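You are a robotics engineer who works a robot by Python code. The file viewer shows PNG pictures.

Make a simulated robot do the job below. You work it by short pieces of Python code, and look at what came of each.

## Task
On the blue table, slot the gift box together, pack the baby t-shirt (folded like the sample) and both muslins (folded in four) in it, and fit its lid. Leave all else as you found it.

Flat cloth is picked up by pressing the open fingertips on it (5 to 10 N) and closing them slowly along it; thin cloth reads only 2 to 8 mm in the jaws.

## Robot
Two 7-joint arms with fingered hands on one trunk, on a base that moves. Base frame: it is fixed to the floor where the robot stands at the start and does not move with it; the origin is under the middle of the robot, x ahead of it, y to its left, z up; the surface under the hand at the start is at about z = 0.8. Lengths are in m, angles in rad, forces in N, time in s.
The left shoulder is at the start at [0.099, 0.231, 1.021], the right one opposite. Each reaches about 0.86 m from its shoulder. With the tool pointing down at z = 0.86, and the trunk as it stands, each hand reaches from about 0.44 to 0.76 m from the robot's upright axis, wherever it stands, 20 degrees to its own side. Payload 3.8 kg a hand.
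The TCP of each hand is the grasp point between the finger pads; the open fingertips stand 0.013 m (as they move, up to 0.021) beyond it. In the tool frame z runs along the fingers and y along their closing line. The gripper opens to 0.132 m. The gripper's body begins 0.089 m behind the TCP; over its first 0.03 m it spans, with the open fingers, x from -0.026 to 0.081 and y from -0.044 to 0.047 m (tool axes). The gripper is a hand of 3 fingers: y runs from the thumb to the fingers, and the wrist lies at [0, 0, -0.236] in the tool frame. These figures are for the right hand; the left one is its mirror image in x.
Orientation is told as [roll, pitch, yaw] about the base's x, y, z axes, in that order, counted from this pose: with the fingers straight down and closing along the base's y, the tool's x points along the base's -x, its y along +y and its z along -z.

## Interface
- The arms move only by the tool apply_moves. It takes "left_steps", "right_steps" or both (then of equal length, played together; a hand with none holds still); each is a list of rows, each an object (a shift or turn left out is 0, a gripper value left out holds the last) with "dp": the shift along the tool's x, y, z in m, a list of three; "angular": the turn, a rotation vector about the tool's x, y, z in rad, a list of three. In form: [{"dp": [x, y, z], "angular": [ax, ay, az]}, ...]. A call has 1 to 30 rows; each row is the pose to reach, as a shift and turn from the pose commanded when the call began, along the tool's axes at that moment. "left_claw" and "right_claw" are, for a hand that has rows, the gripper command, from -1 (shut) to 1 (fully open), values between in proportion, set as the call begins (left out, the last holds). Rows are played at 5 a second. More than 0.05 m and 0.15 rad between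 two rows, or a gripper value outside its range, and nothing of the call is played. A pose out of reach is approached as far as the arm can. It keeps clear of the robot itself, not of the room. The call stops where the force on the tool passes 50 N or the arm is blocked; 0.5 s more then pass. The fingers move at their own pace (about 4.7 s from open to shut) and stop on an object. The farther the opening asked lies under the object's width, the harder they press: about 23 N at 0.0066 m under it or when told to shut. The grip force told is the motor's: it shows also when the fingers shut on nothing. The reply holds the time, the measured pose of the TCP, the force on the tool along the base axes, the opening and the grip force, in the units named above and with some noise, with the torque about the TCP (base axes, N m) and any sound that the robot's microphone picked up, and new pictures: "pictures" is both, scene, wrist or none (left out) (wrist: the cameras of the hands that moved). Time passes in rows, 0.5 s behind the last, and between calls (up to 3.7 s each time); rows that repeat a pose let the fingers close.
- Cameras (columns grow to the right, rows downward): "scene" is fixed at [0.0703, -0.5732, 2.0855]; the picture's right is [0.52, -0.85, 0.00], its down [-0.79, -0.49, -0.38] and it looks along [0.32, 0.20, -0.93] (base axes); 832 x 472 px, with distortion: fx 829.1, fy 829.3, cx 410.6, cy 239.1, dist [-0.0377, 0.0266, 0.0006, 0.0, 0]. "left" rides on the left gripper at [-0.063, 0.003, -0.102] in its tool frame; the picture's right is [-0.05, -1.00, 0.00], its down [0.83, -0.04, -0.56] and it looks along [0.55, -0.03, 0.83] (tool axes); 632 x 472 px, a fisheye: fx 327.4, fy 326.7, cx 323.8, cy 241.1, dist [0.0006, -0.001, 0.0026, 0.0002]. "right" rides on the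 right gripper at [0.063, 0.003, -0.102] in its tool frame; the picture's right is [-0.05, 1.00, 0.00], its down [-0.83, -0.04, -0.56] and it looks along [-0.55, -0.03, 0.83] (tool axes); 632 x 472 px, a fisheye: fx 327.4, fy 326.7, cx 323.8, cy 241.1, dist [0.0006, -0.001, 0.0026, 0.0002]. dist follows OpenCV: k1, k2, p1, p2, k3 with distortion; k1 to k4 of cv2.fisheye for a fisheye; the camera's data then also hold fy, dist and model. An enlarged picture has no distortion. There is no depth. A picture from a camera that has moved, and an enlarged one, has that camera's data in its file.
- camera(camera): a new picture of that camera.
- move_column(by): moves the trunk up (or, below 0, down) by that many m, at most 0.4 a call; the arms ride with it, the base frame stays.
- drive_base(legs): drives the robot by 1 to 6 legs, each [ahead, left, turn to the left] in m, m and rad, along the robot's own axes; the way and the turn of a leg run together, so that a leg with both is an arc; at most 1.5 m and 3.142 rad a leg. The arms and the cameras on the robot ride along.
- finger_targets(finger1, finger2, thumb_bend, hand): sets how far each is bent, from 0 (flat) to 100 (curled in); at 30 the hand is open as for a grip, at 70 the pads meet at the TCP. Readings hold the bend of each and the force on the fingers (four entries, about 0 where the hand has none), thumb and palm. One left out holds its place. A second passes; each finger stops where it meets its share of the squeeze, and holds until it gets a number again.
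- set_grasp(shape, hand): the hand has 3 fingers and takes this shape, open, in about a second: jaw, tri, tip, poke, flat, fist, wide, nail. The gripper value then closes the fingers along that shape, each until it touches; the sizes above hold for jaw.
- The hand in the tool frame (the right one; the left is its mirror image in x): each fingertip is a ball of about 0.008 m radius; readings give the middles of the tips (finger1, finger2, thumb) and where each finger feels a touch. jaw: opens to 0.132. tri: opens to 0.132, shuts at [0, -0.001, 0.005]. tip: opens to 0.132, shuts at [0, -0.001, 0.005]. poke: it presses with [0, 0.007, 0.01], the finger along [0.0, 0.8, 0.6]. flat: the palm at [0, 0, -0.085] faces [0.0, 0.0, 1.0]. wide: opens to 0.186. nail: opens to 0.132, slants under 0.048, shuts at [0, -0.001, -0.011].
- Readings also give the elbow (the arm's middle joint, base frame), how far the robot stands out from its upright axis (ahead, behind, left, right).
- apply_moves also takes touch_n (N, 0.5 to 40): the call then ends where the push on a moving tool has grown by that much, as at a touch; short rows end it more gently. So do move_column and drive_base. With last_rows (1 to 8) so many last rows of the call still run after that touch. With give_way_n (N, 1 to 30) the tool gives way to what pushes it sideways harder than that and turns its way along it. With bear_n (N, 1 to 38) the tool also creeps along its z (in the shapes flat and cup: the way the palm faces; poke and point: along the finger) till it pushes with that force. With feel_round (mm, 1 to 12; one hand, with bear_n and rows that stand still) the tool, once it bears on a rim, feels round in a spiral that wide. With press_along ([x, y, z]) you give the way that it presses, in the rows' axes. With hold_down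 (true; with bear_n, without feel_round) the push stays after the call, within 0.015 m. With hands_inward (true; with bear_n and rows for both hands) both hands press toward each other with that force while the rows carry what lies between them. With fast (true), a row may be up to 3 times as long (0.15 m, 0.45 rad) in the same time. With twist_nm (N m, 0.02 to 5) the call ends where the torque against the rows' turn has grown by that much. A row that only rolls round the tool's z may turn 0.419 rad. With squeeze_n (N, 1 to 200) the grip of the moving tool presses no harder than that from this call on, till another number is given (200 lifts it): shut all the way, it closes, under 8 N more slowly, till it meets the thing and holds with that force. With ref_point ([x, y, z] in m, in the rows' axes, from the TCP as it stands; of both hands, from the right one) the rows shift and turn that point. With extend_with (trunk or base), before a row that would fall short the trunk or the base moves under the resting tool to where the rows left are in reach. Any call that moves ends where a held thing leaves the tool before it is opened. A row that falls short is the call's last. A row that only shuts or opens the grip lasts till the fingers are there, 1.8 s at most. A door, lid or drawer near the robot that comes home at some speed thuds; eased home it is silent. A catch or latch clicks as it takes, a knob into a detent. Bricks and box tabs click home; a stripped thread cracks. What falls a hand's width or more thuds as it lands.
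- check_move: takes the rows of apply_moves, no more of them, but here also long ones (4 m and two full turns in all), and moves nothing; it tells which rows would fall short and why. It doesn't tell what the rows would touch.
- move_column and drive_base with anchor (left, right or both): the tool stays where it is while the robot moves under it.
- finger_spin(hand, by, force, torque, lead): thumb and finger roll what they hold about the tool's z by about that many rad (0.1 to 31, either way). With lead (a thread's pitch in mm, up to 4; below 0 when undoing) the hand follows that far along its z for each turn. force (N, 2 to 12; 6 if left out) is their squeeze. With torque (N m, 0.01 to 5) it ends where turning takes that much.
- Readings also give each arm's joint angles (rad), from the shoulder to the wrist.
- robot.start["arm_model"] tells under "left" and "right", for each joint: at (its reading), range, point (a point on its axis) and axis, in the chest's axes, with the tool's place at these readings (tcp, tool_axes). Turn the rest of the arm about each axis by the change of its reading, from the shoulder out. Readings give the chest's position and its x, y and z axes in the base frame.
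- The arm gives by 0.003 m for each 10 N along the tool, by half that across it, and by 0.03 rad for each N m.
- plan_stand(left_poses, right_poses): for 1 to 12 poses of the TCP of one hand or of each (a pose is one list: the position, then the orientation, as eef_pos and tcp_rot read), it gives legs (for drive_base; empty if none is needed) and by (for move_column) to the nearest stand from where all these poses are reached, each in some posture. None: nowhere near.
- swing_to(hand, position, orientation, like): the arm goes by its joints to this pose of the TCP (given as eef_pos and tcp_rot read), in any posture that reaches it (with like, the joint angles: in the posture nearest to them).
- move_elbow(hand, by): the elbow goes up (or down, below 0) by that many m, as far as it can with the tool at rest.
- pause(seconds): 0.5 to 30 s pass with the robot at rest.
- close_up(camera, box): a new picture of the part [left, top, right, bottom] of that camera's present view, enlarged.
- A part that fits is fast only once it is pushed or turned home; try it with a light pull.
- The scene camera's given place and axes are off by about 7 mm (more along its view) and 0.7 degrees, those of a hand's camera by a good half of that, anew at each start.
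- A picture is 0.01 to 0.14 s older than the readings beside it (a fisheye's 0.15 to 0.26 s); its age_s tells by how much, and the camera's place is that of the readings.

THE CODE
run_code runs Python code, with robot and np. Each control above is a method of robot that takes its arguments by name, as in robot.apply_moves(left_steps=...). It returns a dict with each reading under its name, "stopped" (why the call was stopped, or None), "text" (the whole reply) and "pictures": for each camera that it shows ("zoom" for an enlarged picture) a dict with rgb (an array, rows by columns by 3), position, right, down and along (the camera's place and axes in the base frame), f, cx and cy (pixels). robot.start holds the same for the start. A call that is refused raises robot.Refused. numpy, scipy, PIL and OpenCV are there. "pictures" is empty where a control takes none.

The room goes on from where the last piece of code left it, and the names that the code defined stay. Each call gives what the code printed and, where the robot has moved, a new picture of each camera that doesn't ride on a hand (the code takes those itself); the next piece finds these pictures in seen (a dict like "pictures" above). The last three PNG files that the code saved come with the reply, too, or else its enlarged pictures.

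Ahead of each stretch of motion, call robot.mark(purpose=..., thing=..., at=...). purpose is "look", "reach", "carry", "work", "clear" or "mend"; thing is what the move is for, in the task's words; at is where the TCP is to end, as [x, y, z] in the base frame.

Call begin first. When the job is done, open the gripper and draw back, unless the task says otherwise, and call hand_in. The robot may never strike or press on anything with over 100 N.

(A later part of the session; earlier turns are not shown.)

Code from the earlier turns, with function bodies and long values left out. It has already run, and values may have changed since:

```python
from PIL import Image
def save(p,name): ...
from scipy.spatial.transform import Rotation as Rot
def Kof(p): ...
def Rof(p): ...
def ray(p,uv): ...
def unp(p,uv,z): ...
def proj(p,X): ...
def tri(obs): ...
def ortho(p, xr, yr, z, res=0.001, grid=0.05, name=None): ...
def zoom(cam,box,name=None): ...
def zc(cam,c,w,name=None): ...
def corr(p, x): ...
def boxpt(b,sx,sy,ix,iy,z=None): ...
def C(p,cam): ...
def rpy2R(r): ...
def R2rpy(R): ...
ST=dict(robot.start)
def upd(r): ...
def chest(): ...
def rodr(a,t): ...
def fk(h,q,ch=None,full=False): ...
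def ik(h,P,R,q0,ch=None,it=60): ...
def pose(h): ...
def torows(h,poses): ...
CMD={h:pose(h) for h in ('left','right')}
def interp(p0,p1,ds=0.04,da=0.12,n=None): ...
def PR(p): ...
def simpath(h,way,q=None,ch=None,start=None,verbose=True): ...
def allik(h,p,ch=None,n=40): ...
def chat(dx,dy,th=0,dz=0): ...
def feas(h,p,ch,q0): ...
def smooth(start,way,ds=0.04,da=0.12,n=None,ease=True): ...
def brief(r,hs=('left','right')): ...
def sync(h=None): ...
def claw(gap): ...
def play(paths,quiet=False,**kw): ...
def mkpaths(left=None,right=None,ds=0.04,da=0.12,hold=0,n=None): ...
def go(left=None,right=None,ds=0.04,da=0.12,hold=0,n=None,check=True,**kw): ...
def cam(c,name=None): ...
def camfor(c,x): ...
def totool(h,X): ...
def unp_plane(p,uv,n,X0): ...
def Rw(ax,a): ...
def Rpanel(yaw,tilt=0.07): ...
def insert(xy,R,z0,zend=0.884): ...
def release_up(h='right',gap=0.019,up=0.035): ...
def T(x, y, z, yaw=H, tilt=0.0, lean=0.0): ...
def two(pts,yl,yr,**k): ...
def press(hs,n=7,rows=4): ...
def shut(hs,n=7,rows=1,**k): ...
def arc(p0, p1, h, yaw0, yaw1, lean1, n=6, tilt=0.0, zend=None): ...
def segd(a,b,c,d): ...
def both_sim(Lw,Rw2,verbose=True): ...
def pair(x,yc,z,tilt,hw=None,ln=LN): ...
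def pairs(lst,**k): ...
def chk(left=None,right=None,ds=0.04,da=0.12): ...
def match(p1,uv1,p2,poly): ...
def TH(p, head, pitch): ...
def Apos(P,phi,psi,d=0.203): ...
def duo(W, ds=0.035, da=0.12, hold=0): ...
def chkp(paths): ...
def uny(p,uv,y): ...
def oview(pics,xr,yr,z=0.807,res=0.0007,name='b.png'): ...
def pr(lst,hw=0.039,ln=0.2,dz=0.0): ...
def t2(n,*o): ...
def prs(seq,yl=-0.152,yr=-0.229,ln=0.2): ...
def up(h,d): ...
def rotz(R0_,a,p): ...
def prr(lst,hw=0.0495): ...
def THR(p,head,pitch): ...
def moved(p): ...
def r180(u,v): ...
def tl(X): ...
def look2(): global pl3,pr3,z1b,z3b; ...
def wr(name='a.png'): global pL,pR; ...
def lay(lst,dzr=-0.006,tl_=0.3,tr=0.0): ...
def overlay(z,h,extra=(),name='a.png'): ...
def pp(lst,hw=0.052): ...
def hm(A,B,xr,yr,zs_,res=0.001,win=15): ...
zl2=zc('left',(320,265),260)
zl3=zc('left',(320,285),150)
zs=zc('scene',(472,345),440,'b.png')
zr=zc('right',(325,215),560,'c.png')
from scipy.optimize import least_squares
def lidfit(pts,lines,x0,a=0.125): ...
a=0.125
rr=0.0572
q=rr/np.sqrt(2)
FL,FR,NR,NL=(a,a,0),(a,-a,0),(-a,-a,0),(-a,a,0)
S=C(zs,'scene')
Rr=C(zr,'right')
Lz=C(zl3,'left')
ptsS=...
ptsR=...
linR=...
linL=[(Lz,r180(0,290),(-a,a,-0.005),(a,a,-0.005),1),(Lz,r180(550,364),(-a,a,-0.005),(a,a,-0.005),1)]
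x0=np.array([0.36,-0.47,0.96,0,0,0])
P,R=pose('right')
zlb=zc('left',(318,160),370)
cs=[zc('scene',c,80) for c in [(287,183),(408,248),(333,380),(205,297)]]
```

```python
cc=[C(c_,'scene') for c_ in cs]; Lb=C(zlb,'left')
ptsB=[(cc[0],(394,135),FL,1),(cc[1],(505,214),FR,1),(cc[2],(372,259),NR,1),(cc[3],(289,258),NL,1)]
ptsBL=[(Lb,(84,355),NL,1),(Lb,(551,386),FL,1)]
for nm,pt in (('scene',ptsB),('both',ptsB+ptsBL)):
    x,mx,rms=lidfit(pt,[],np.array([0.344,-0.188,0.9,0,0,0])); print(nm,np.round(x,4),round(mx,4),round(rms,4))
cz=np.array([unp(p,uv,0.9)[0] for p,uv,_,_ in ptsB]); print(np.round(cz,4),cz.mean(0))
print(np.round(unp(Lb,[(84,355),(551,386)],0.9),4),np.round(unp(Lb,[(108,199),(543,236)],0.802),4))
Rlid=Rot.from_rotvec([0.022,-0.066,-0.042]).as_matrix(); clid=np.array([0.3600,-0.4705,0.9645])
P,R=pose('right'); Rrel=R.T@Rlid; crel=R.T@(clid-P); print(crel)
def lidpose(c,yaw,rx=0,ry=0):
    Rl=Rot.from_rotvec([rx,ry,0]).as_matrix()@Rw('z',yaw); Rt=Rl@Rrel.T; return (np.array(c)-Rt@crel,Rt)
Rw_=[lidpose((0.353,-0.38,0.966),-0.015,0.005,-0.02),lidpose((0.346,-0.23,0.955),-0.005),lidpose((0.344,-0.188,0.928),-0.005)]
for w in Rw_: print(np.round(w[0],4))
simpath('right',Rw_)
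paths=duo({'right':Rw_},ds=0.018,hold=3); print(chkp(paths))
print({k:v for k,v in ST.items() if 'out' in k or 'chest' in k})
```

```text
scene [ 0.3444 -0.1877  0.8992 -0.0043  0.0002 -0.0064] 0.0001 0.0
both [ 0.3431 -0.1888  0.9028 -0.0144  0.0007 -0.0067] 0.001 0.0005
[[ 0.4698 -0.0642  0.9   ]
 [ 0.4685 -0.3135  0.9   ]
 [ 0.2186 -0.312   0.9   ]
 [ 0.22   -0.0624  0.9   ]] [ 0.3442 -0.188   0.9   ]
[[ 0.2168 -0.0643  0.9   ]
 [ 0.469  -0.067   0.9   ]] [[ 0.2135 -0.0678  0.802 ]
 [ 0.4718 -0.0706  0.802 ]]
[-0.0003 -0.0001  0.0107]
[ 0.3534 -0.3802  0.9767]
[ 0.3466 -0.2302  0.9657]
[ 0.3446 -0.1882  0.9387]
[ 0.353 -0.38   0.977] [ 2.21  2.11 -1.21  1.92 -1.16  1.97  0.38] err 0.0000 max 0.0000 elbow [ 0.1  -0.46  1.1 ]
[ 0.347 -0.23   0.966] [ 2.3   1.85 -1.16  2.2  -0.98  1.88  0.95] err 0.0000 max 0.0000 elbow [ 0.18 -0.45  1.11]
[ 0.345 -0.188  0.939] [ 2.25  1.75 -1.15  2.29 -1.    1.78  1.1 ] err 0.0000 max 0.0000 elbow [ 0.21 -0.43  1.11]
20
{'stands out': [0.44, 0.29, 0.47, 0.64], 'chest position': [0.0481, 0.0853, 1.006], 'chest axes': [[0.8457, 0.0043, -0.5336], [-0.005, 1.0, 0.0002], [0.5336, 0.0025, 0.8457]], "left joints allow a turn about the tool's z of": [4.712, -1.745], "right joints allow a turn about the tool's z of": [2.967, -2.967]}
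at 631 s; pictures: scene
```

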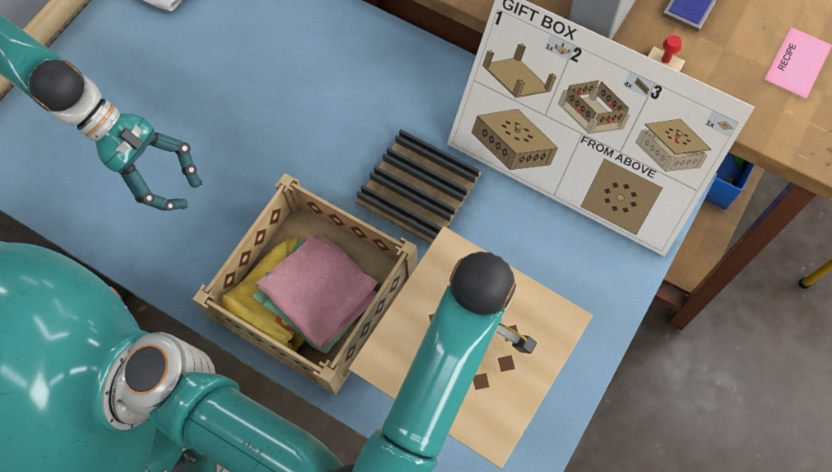

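```python
r=play(paths)
wr('a.png'); zs=zc('scene',(303,272),400,'b.png'); zlb=zc('left',(318,175),380); Image.fromarray(np.rot90(zlb['rgb'],2)).save('c.png'); zr=zc('right',(325,215),560)
```

```text
t 635.2 stopped None
 right [0.3438, -0.1883, 0.94] [0.066, 0.007, 1.606] F[-0.4, -0.8, -2.1] T[0.12, -0.09, 0.0] gap 0.0178 grip 23.5 q[ 2.28  1.76 -1.19  2.29 -0.99  1.78  1.09]
 right joints allow a turn about the tool's z of: [1.92, -4.014]
at 635 s; pictures: scene, a.png, b.png, c.png
```

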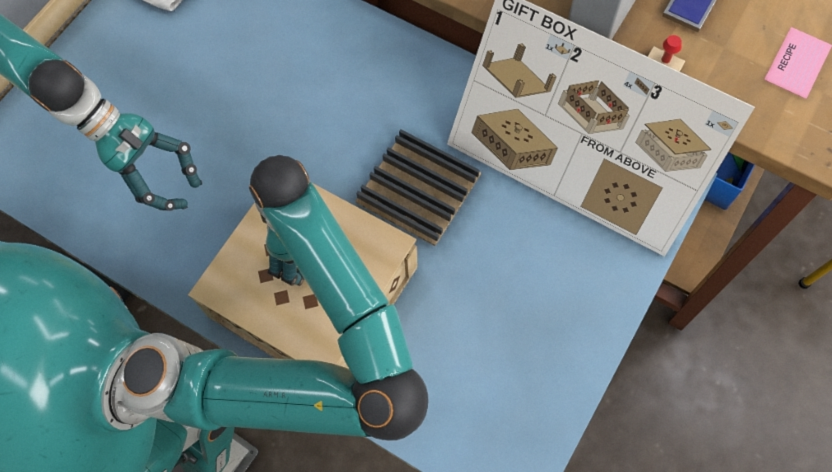

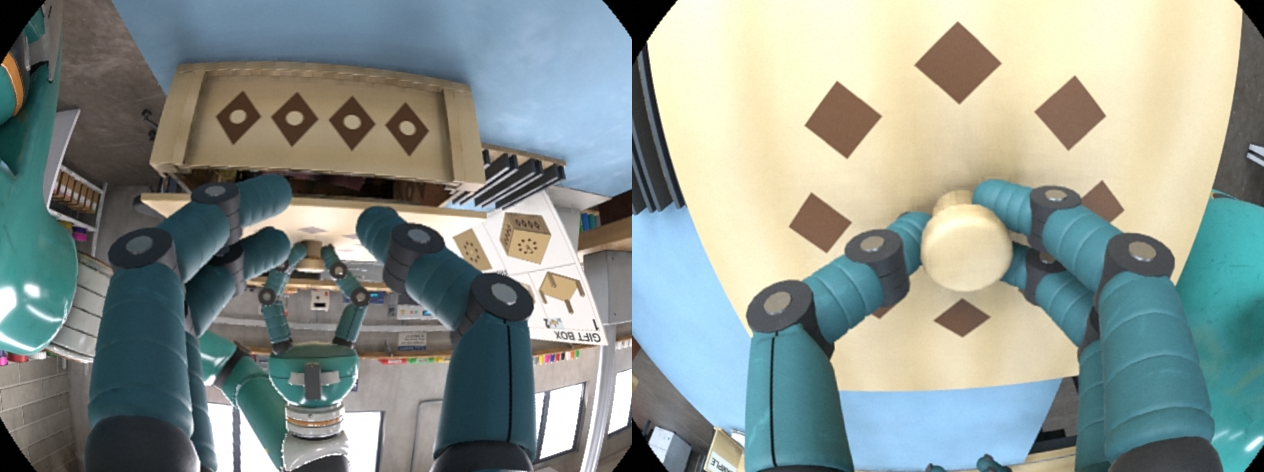

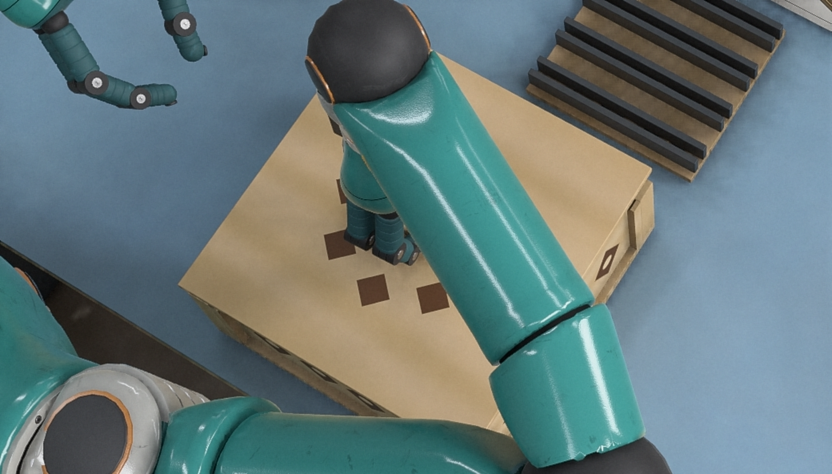

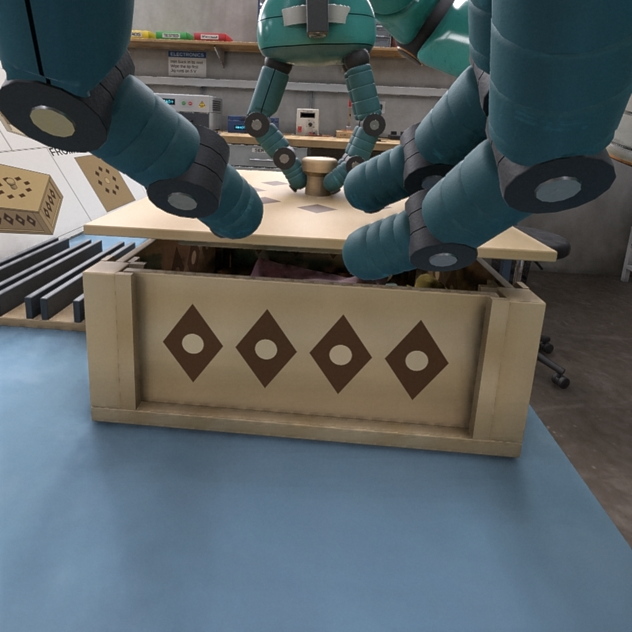

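```python
l1=zc('left',(160,175),110); l2=zc('left',(478,195),110)
Image.fromarray(np.hstack([l1['rgb'],l2['rgb']])).save('a.png')
s1=zc('scene',(205,297),80); s2=zc('scene',(405,250),80)
Image.fromarray(np.hstack([s1['rgb'],s2['rgb']])).save('b.png')
```

```text
at 635 s; pictures: a.png, b.png
```

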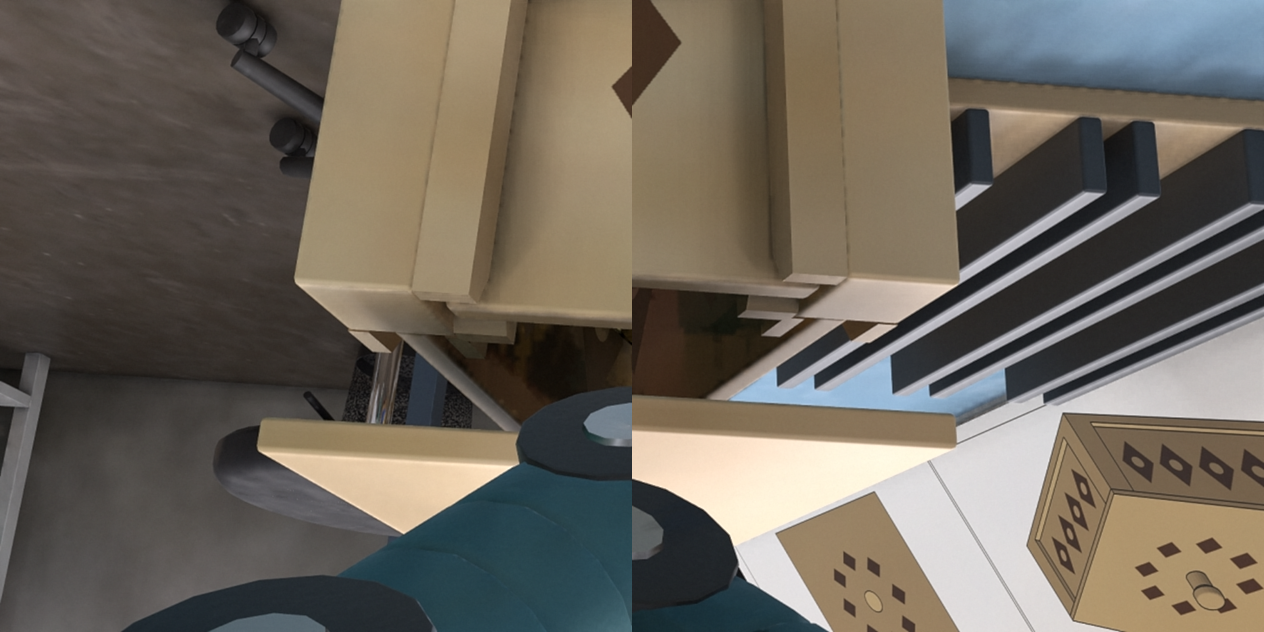

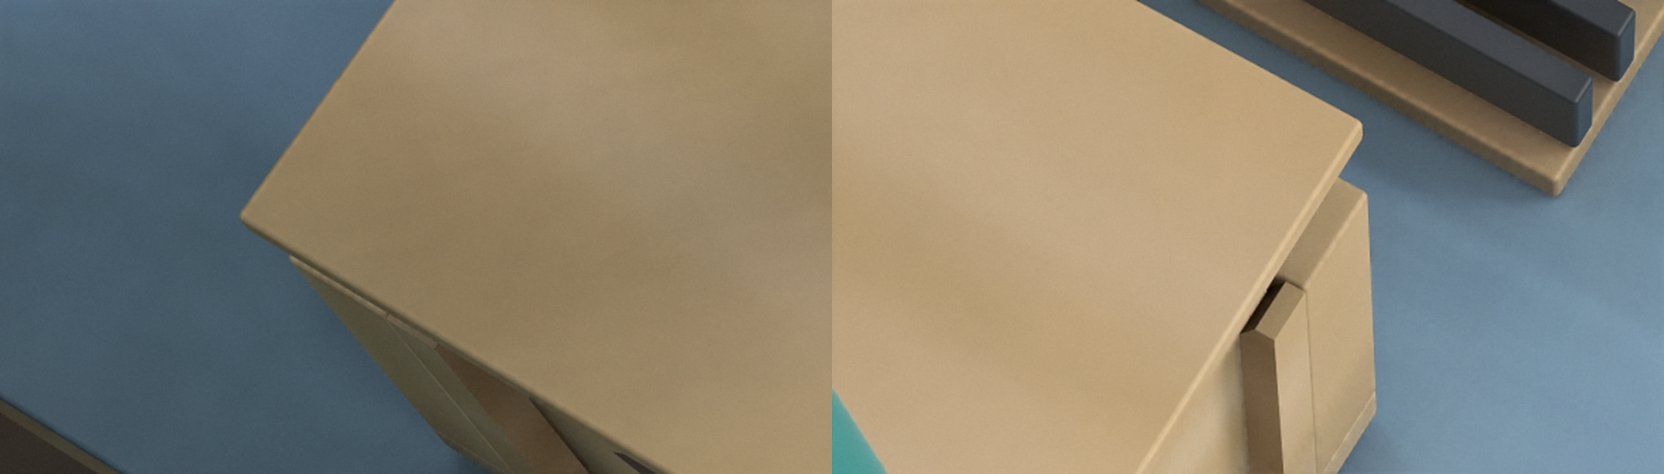

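```python
cb=np.array([0.3444,-0.1877,0.8992]); Rb=Rw('z',-0.0064)
def align(ps,obs):
    # small rigid correction of one camera (shared by its zooms) so that known box points fall on their rays
    o0=np.array(ps[0]['position'])
    def mod(p,x):
        Rm=Rot.from_rotvec(x[3:]).as_matrix(); q_=dict(p); q_['position']=o0+x[:3]
        for k in ('right','down','along'): q_[k]=Rm@np.array(p[k])
        return q_
    def f(x):
        o=[]
        for i,uv,X in obs:
            p=mod(ps[i],x); d=ray(p,uv)[0]; v=cb+Rb@np.array(X)-p['position']; o+=list((v-d*(d@v))/0.0003)
        return np.r_[o,x[:3]/0.004,x[3:]/0.012]
    s=least_squares(f,np.zeros(6),x_scale=[.001]*3+[.01]*3); print(np.round(s.x,4),np.round(np.abs(s.fun[:-6]).max()*0.0003,4))
    return [mod(p,s.x) for p in ps]
L1,L2,Lb2=align([C(l1,'left'),C(l2,'left'),Lb],[(0,(294,281),NL),(1,(328,283),FL),(2,(108,199),(-a,a,-0.0975)),(2,(543,236),(a,a,-0.0975))])
S1,S2,Sz=C(s1,'scene'),C(s2,'scene'),C(zs,'scene')
print(np.round(unp(S1,(289,257),0.8992),4),np.round(unp(S2,(535,194),0.8992),4),cb+Rb@np.array(NL),cb+Rb@np.array(FR))
pts=[(L1,(257,450),NL,1),(L2,(326,448),FL,1),(S1,(240,215),NL,1),(S2,(531,122),FR,1),(Sz,(373,290),(-rr,0,0),0.5),(Sz,(432.5,298),(-q,-q,0),0.5)]
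lns=[(S1,(395,0),NL,FL,1),(S2,(308,0),FL,FR,1),(Sz,(440,53),FL,FR,0.5),(Sz,(319,97),NL,FL,0.5)]
x,mx,rms=lidfit(pts,lns,np.array([0.344,-0.188,0.928,0,0,0])); print(np.round(x,4),round(mx,4),round(rms,4)); print('off',np.round(x[:3]-cb,4),'yaw',x[5]+0.0064)
print(t2('NL',(L1,(257,450)),(S1,(240,215)))-(cb+Rb@np.array(NL)))
xl_=x
```

```text
[ 0.0012 -0.0036  0.0019  0.0271 -0.0005  0.0055] 0.0014
[[ 0.2202 -0.062   0.8992]] [[ 0.4686 -0.3133  0.8992]] [ 0.2202 -0.0619  0.8992] [ 0.4686 -0.3135  0.8992]
[ 0.3426 -0.1892  0.93   -0.0349  0.003  -0.0074] 0.0008 0.0003
off [-0.0018 -0.0015  0.0308] yaw -0.0010438741763897528
NL [ 0.219 -0.064  0.926] [0.0003 0.0003]
[-0.0016 -0.0017  0.0268]
at 635 s; pictures: none, as the robot has not moved
```

```python
l3=zc('left',(318,225),200); Image.fromarray(l3['rgb']).save('a.png')
l4=zc('left',(440,215),130); l5=zc('left',(175,205),130); Image.fromarray(np.hstack([l5['rgb'],l4['rgb']])).save('b.png')
Image.fromarray(zl2['rgb']).save('c.png')
```

```text
at 635 s; pictures: a.png, b.png, c.png
```

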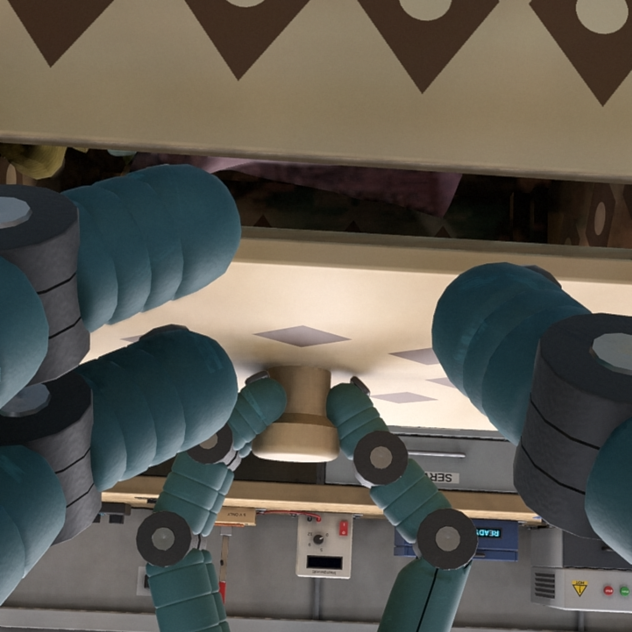

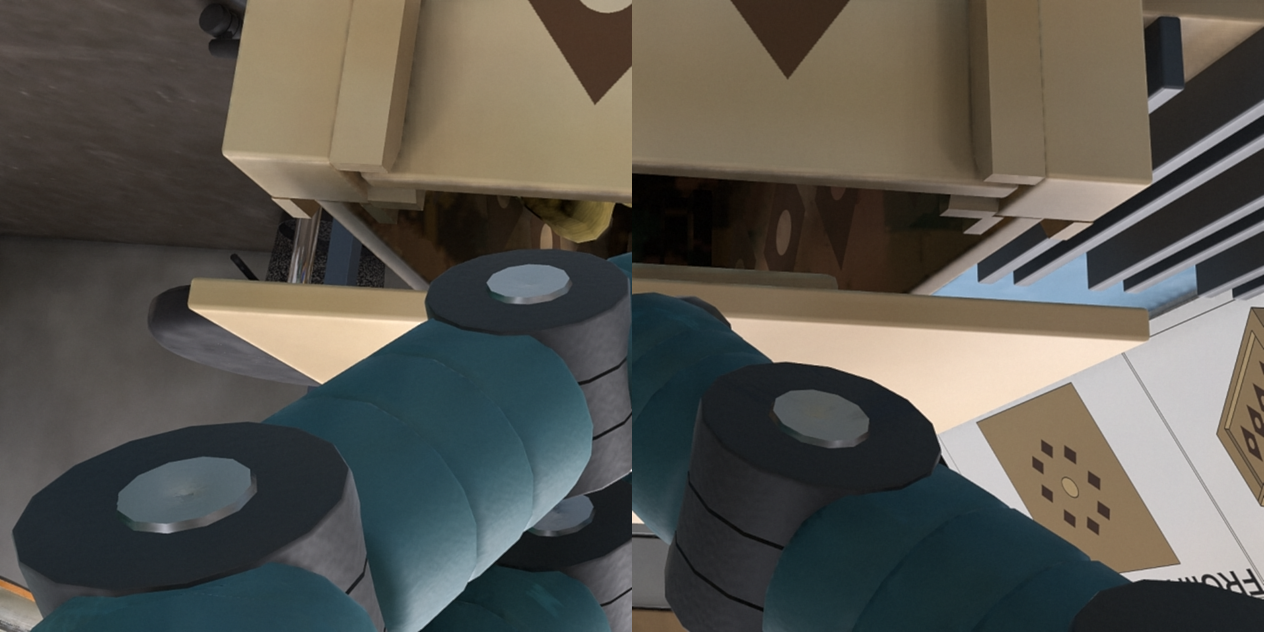

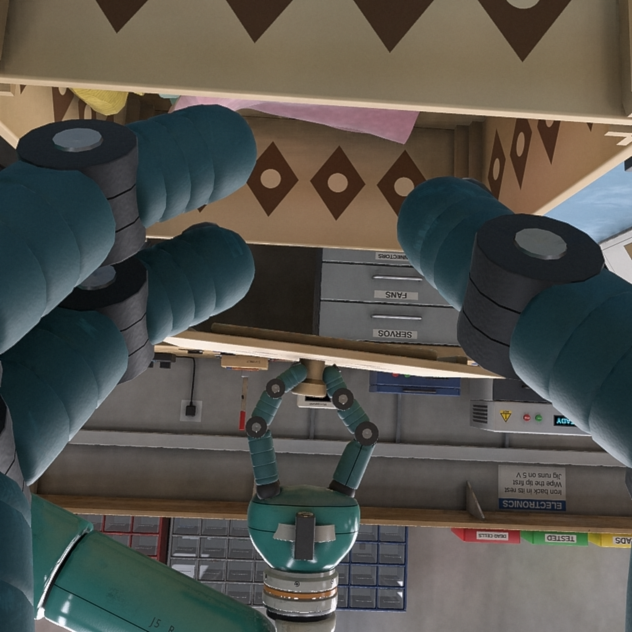

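```python
A3=C(l3,'left'); A2=C(zl2,'left'); A1=C(l1,'left'); A2b=C(l2,'left')
dy=-0.003
wallR=uny(A2,[(260,244),(400,251)],-0.3065+dy); lidR=uny(A3,[(400,427),(495,431)],-0.3127+dy-0.001)
postL=np.vstack([uny(A1,(294,281),-0.062+dy),uny(A2b,(328,283),-0.0635+dy)]); lidL=np.vstack([uny(A1,(257,450),-0.062+dy-0.001),uny(A2b,(326,448),-0.0635+dy-0.001)])
lidLb=np.vstack([uny(A1,(260,419),-0.062+dy-0.001),uny(A2b,(325,414),-0.0635+dy-0.001)])
print(np.round(wallR,4),np.round(lidR,4)); print(np.round(postL,4),np.round(lidL,4),np.round(lidLb,4))
print(np.round(uny(A3,[(302,336),(302,368)],-0.1877+0.0572+dy)[0],4), np.round(uny(A3,[(302,336),(302,371)],-0.1877+dy)[1],4))
print(np.round(uny(C(l4,'left'),[(204,276),(100,269)],-0.078+dy),4))
```

```text
[[ 0.3147 -0.3095  0.9007]
 [ 0.4049 -0.3095  0.9004]] [[ 0.3896 -0.3167  0.9305]
 [ 0.4352 -0.3167  0.9301]]
[[ 0.2155 -0.065   0.8994]
 [ 0.4697 -0.0665  0.9004]] [[ 0.2136 -0.066   0.9281]
 [ 0.4684 -0.0675  0.9278]] [[ 0.2132 -0.066   0.9229]
 [ 0.4685 -0.0675  0.9222]]
[ 0.3404 -0.1335  0.9294] [ 0.3412 -0.1907  0.9291]
[[ 0.4203 -0.081   0.9152]
 [ 0.4017 -0.081   0.915 ]]
at 635 s; pictures: none, as the robot has not moved
```

```python
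robot.mark(purpose="carry",thing="lid",at=[0.346,-0.187,0.916])
p,Rc=CMD['right']; print(p)
Rn=Rw('x',0.007)@Rc; pn=p+np.array([0.0017,0.0012,0])
zs_=[-0.005,-0.010,-0.013,-0.016,-0.019,-0.022,-0.024,-0.026,-0.028]
r=play({'right':[(pn+np.array([0,0,d]),Rn) for d in zs_]},touch_n=7)
print(r['text'][:600])
zlb=zc('left',(318,175),380); Image.fromarray(np.rot90(zlb['rgb'],2)).save('c.png')
l1=zc('left',(160,165),110); l2=zc('left',(478,185),110)
Image.fromarray(np.hstack([l1['rgb'],l2['rgb']])).save('a.png')
s1=zc('scene',(205,297),80); s2=zc('scene',(405,250),80)
Image.fromarray(np.hstack([s1['rgb'],s2['rgb']])).save('b.png')
```

```text
[ 0.3446 -0.1882  0.9387]
t 637.6 stopped stopped in row 9 (right hand): the force on the tool changed by as much as was asked; the commanded pose now lies on the row's line, as far along as the tool got
 right [0.3465, -0.1872, 0.9179] [0.066, 0.007, 1.606] F[-0.4, -1.0, -1.5] T[0.14, -0.11, -0.01] gap 0.0182 grip 22.8 q[ 2.23  1.76 -1.2   2.32 -1.04  1.72  1.08]
 right joints allow a turn about the tool's z of: [1.92, -4.014]
 stopped in row 9 (right hand): the force on the tool changed by as much as was asked; the commanded pose now lies on the row's line, as far along as the tool got
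t: 637.6
left_eef_pos: [0.3458, 0.0251, 0.9629]
left_tcp_rot: [0.005, 0.798, 1.579]
left_force: [0.0, -0.3, -0.7]
left_torque: [-0.07, 0.0, 0.01]
left_finger_gap: 0.0231
left_grip_force: 0.1
left_shape: jaw
left_bend: [63.0, 63.0, 63.0]
left_finger forces: [0.0, 0.0, 0.0, 0.0, 0.0, 0.0]
left_fingertips: [[-0.0119, 0.02, 0.0056], [0.0121, 0.0198, 0.0048], [-0.0003, -0.0213, 0.0034]]
left_joint angles: [2.166, 1.134, -1.065, 2.316, -1.326, 0.895, 1.759]
left_elbow: [0.3601, 0.4899, 1.0841]
right_eef_pos: [0.3465, -0.1872, 0.9179]
right_tcp_rot: [0.066, 0.007, 1.606]
right_force: [-0.4, -1.0, -1.
at 638 s; pictures: scene, c.png, a.png, b.png
```

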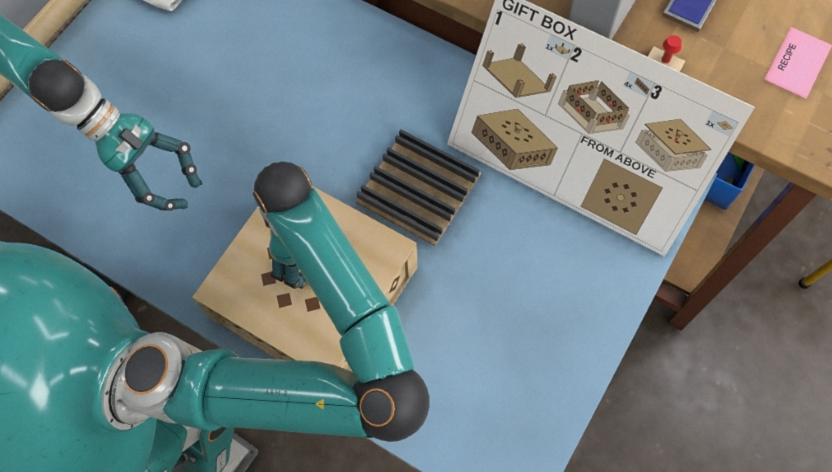

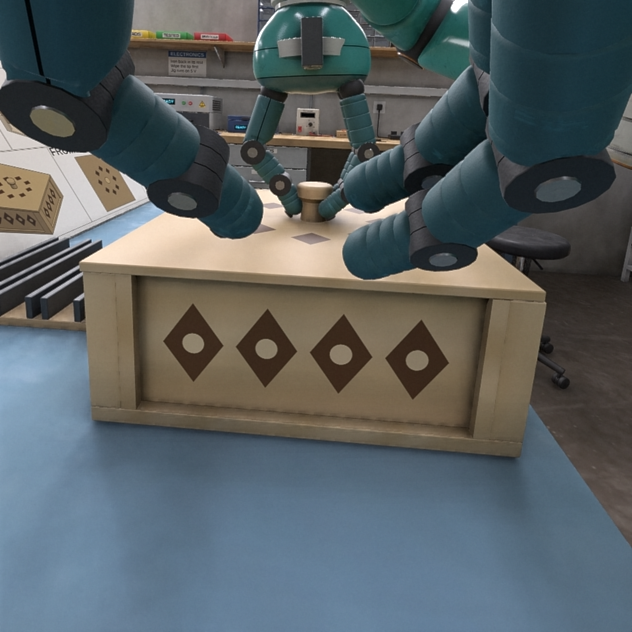

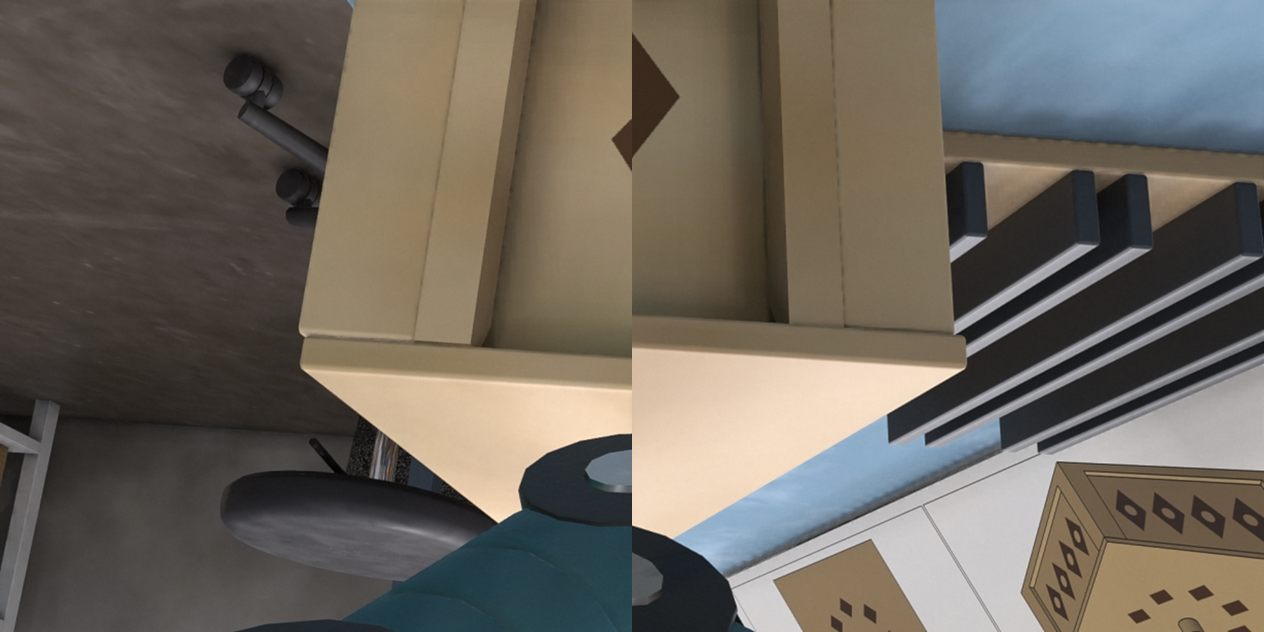

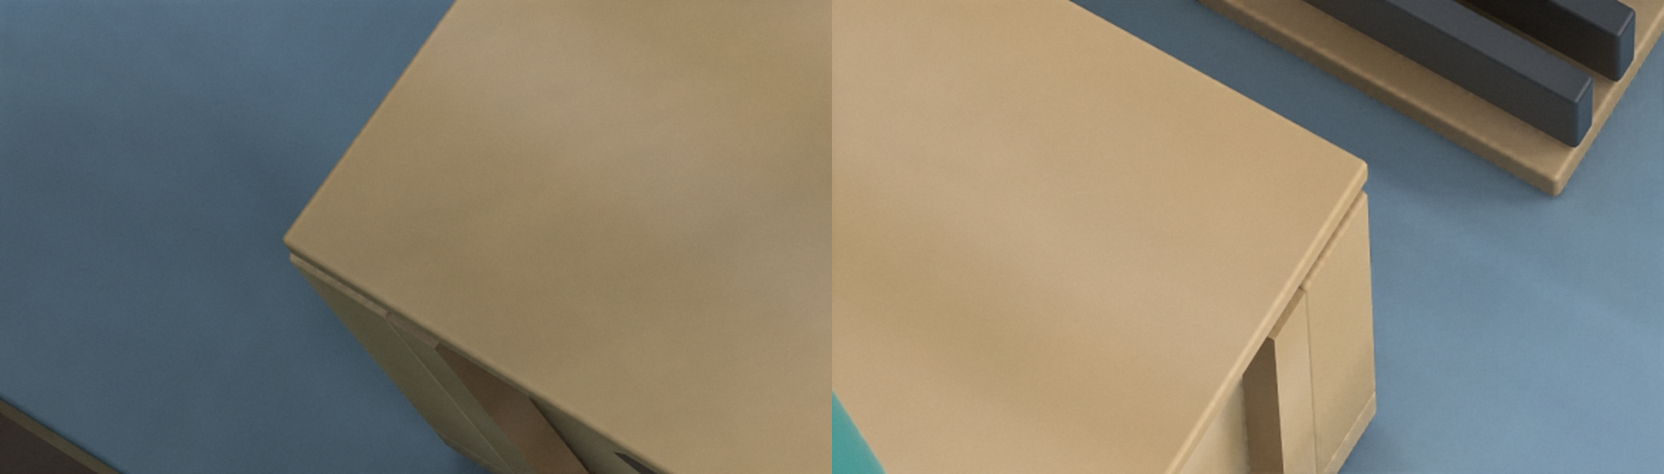

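```python
robot.mark(purpose="work",thing="lid",at=[0.3455,-0.187,0.914])
p,Rc=CMD['right']; print(p)
r=play({'right':[(p+np.array([-0.0008,0,0]),Rc)]*6},bear_n=20)
print([l for l in r['text'].split('\n') if 'sound' in l.lower() or 'click' in l.lower() or 'heard' in l.lower()], r['text'].split('\n')[0]); print(ST['right_fingertips'],ST['right_touch'],ST['right_finger forces'])
l1=zc('left',(160,165),110); l2=zc('left',(478,185),110)
Image.fromarray(np.hstack([l1['rgb'],l2['rgb']])).save('a.png')
s1=zc('scene',(205,297),80); s2=zc('scene',(405,250),80)
Image.fromarray(np.hstack([s1['rgb'],s2['rgb']])).save('b.png')
```

```text
[ 0.3465 -0.1872  0.9179]
t 638.9 stopped None
 right [0.3457, -0.1871, 0.9162] [0.057, 0.007, 1.604] F[1.7, -3.3, 16.8] T[0.08, -0.2, -0.01] gap 0.0191 grip 22.7 q[ 2.22  1.77 -1.2   2.33 -1.05  1.71  1.08]
 right joints allow a turn about the tool's z of: [1.92, -4.014]
[] t: 638.9
[[0.0126, 0.0094, 0.0029], [-0.0116, 0.0106, 0.0028], [0.0001, -0.0173, 0.002]] [[0.0081, 0.0073, 0.0028], [-0.0079, 0.0074, 0.0029], [0.0, -0.0133, 0.0027]] [16.9, 12.3, 0.1, 0.0, 25.0, 0.0]
at 639 s; pictures: scene, a.png, b.png
```

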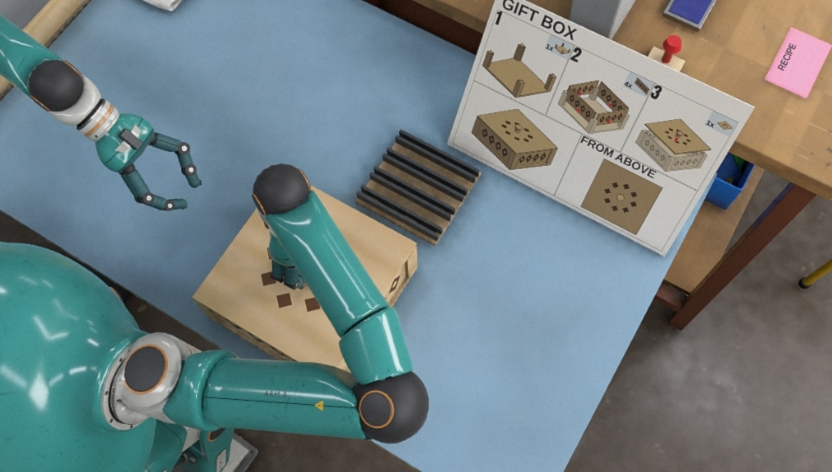

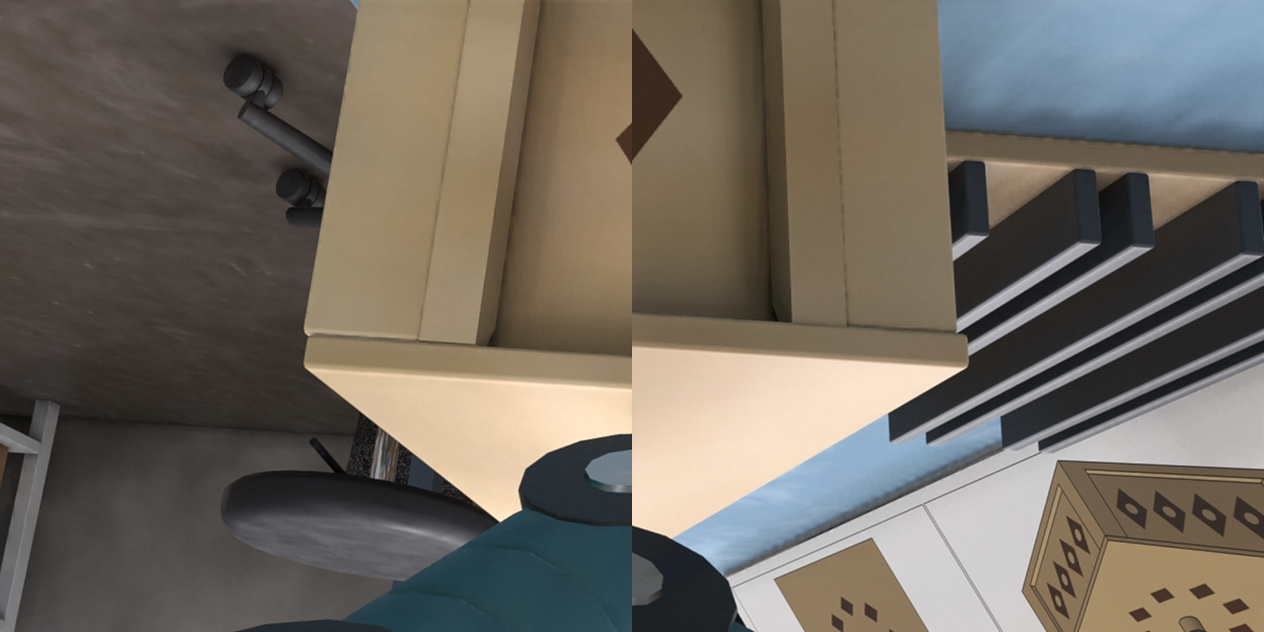

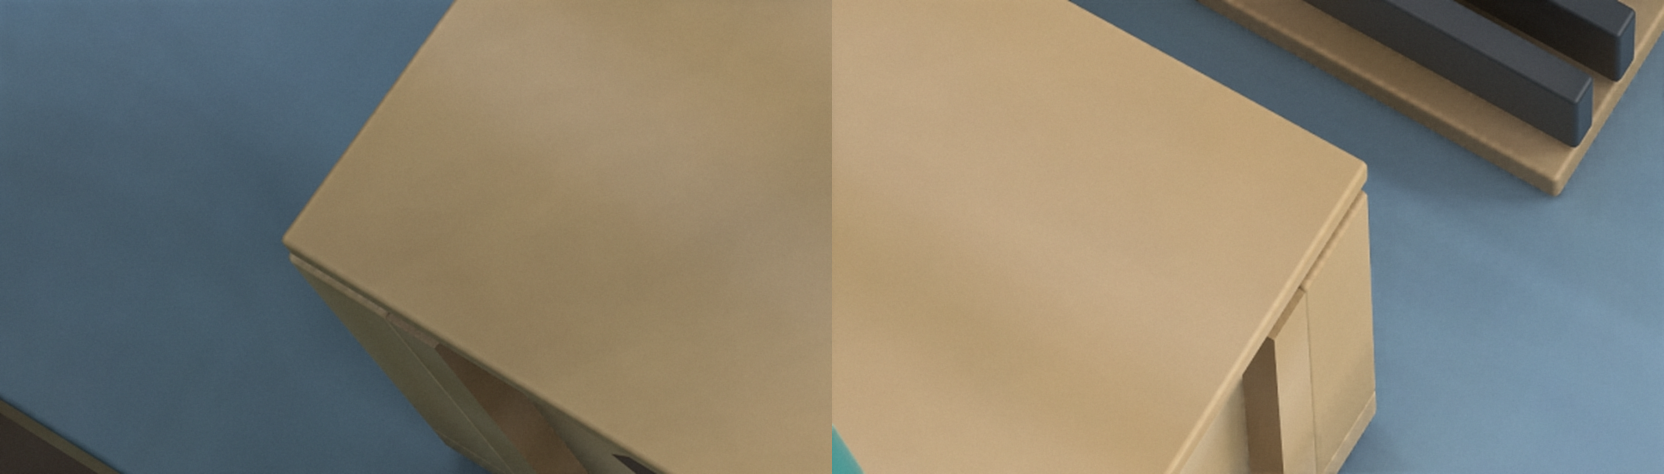

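```python
p,Rc=CMD['right']; print(p)
r=play({'right':[(p,Rc)]*6},bear_n=35)
print(r['text'].split('\n')[0], [l for l in r['text'].split('\n') if 'sound' in l.lower() or 'click' in l.lower()]); print(ST['right_fingertips'],ST['right_finger forces'])
l1=zc('left',(160,165),110); l2=zc('left',(478,185),110)
Image.fromarray(np.hstack([l1['rgb'],l2['rgb']])).save('a.png')
print(r['text'][-700:])
```

```text
[ 0.3457 -0.1871  0.9162]
t 640.3 stopped None
 right [0.3465, -0.1869, 0.9151] [0.047, 0.005, 1.6] F[3.5, -3.9, 32.1] T[0.14, -0.27, -0.01] gap 0.0208 grip 23.2 q[ 2.22  1.78 -1.2   2.34 -1.06  1.7   1.09]
 right joints allow a turn about the tool's z of: [1.92, -4.014]
t: 640.3 []
[[0.0118, 0.0105, 0.0035], [-0.0116, 0.0106, 0.0028], [-0.0001, -0.0165, 0.0006]] [16.9, 15.2, 0.0, 0.0, 34.3, 0.0]
d: [69.0, 70.0, 62.0]
right_finger forces: [16.9, 15.2, 0.0, 0.0, 34.3, 0.0]
right_fingertips: [[0.0118, 0.0105, 0.0035], [-0.0116, 0.0106, 0.0028], [-0.0001, -0.0165, 0.0006]]
right_touch: [[0.0078, 0.0079, 0.0028], [-0.008, 0.007, 0.0031], [0.0006, -0.0136, 0.0041]]
right_joint angles: [2.215, 1.777, -1.196, 2.335, -1.059, 1.7, 1.086]
right_elbow: [0.204, -0.4382, 1.1059]
right joints allow a turn about the tool's z of: [1.92, -4.014]
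trunk travel left (down, up): [-0.305, 0.177]
robot x, y, heading: [-0.0086, 0.0884, -0.002]
stands out: [0.44, 0.29, 0.47, 0.59]
chest position: [0.047, 0.0862, 1.0061]
chest axes: [[0.8463, 0.0039, -0.5328], [-0.005, 1.0, -0.0007], [0.5327, 0.0032, 0.8463]]
at 640 s; pictures: scene, a.png
```

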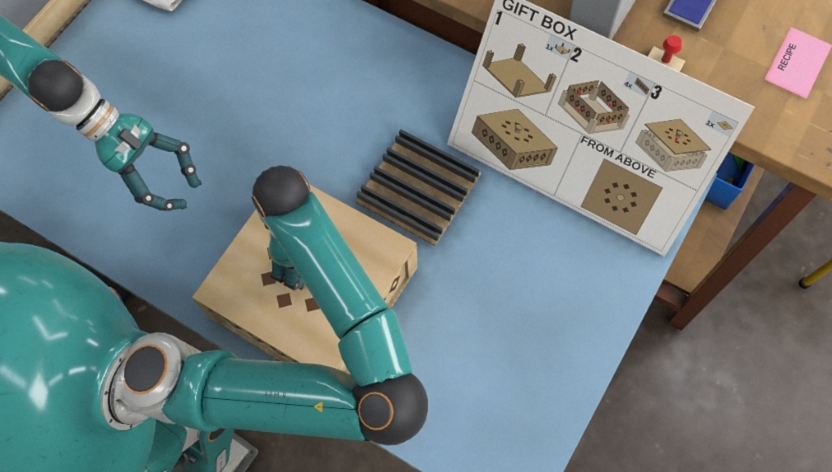

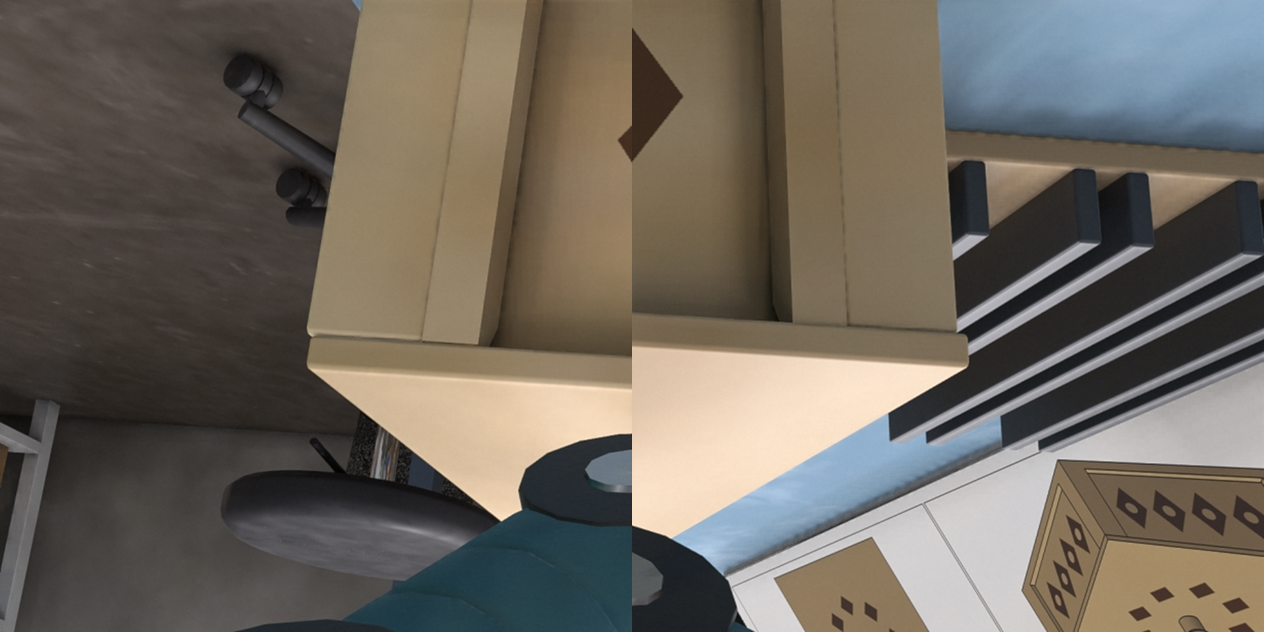

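```python
r=upd(robot.pause(seconds=0.5)); brief(r,('right',)); sync('right')
p,Rc=CMD['right']
r=play({'right':[(p+np.array([0,0,d]),Rc) for d in (0.0015,0.003,0.0045,0.0045,0.0045)]})
l1=zc('left',(160,165),110); l2=zc('left',(478,185),110)
Image.fromarray(np.hstack([l1['rgb'],l2['rgb']])).save('a.png')
s1=zc('scene',(205,297),80); s2=zc('scene',(405,250),80)
Image.fromarray(np.hstack([s1['rgb'],s2['rgb']])).save('b.png')
```

```text
t 640.8 stopped None
 right [0.3465, -0.1869, 0.915] [0.047, 0.005, 1.6] F[3.5, -3.8, 31.8] T[0.13, -0.27, -0.01] gap 0.0208 grip 22.9 q[ 2.22  1.78 -1.2   2.34 -1.06  1.7   1.09]
t 641.9 stopped None
 right [0.3464, -0.1869, 0.9154] [0.054, 0.005, 1.6] F[4.0, -2.3, 19.4] T[0.12, -0.19, 0.01] gap 0.0208 grip 22.7 q[ 2.22  1.77 -1.19  2.33 -1.05  1.7   1.09]
 right joints allow a turn about the tool's z of: [1.92, -4.014]
at 642 s; pictures: scene, a.png, b.png
```

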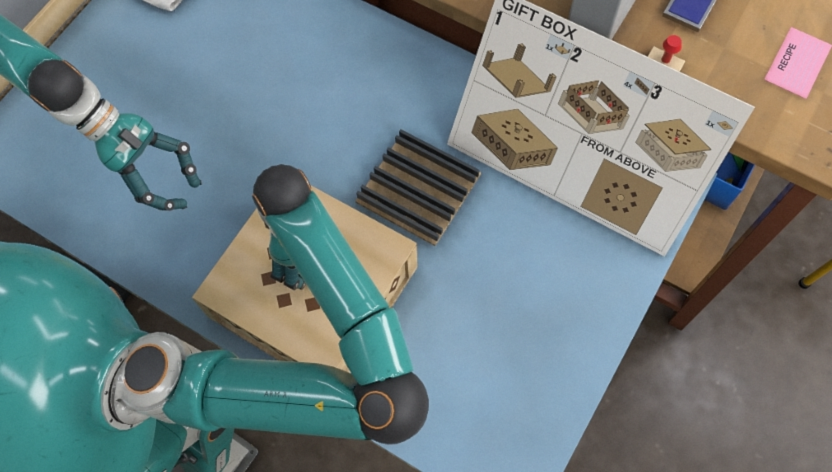

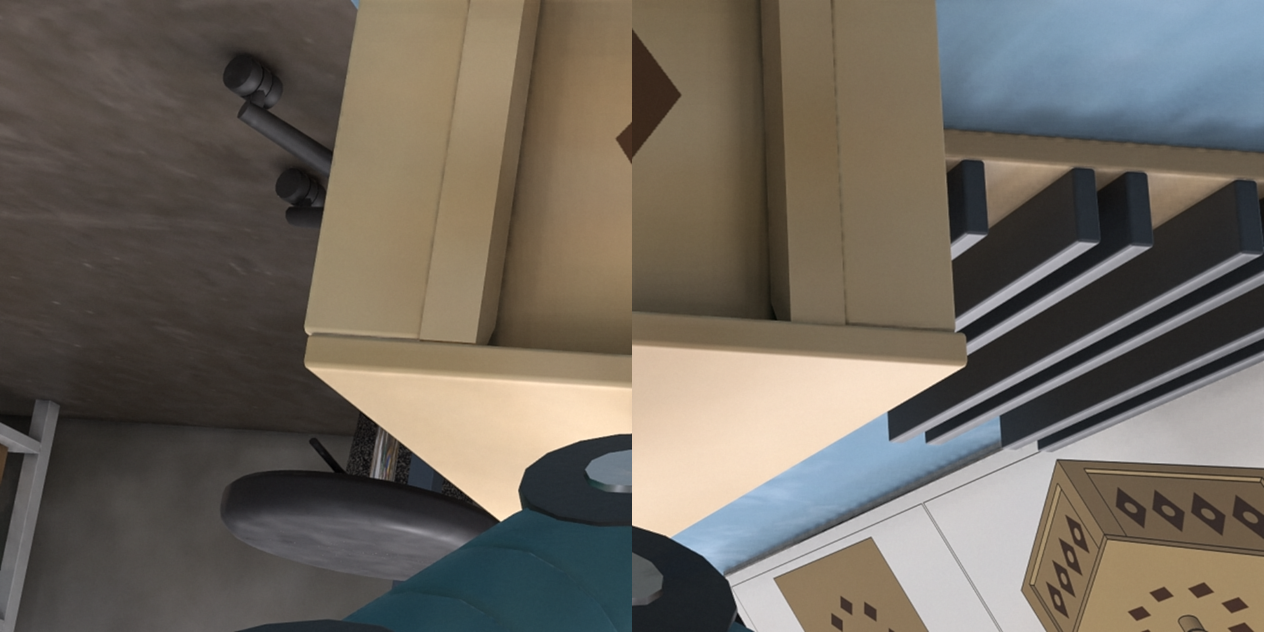

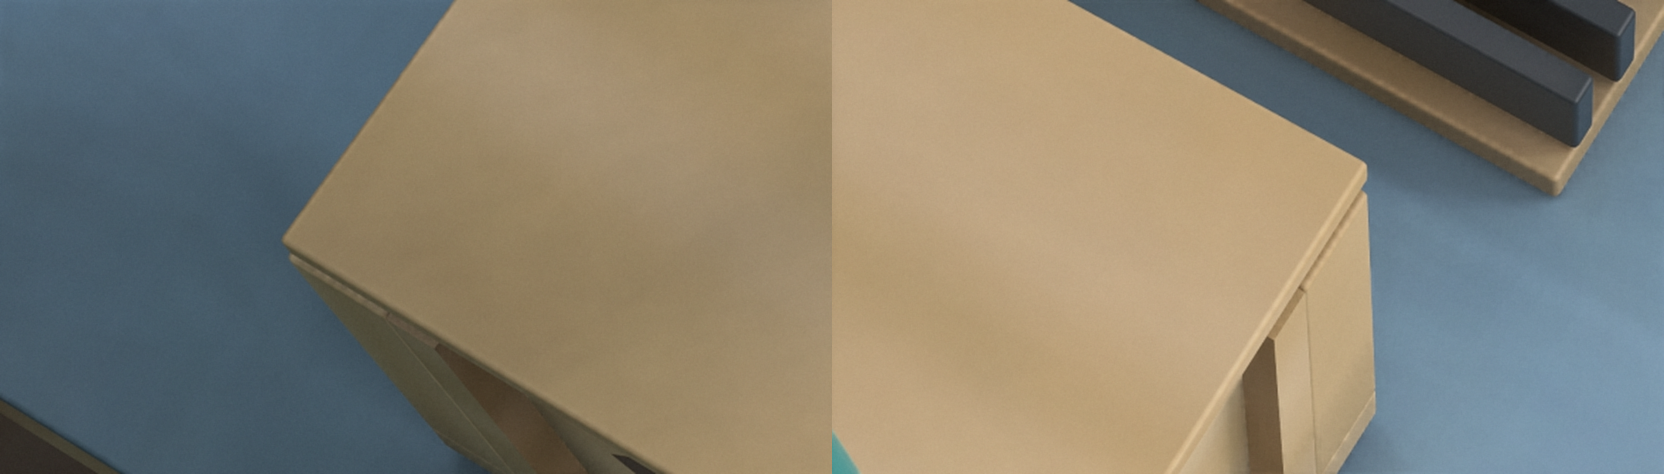

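```python
P,R=pose('right')
def uprows(ds,dx=0.0): return [{"dp":list(R.T@np.array([dx*min(1,d/ds[-1]),0,d])),"angular":[0,0,0]} for d in ds]
r=upd(robot.apply_moves(right_steps=uprows([0.003,0.006,0.008,0.0105,0.0105,0.0105,0.0105]))); brief(r,('right',))
l1=zc('left',(160,165),110); l2=zc('left',(478,185),110)
Image.fromarray(np.hstack([l1['rgb'],l2['rgb']])).save('a.png')
s1=zc('scene',(205,297),80); s2=zc('scene',(405,250),80)
Image.fromarray(np.hstack([s1['rgb'],s2['rgb']])).save('b.png')
```

```text
t 643.4 stopped None
 right [0.3436, -0.1875, 0.9167] [0.066, 0.007, 1.602] F[-0.3, -0.8, -2.4] T[0.12, -0.06, -0.01] gap 0.0191 grip 22.9 q[ 2.22  1.77 -1.19  2.33 -1.04  1.72  1.09]
 right joints allow a turn about the tool's z of: [1.92, -4.014]
at 643 s; pictures: scene, a.png, b.png
```

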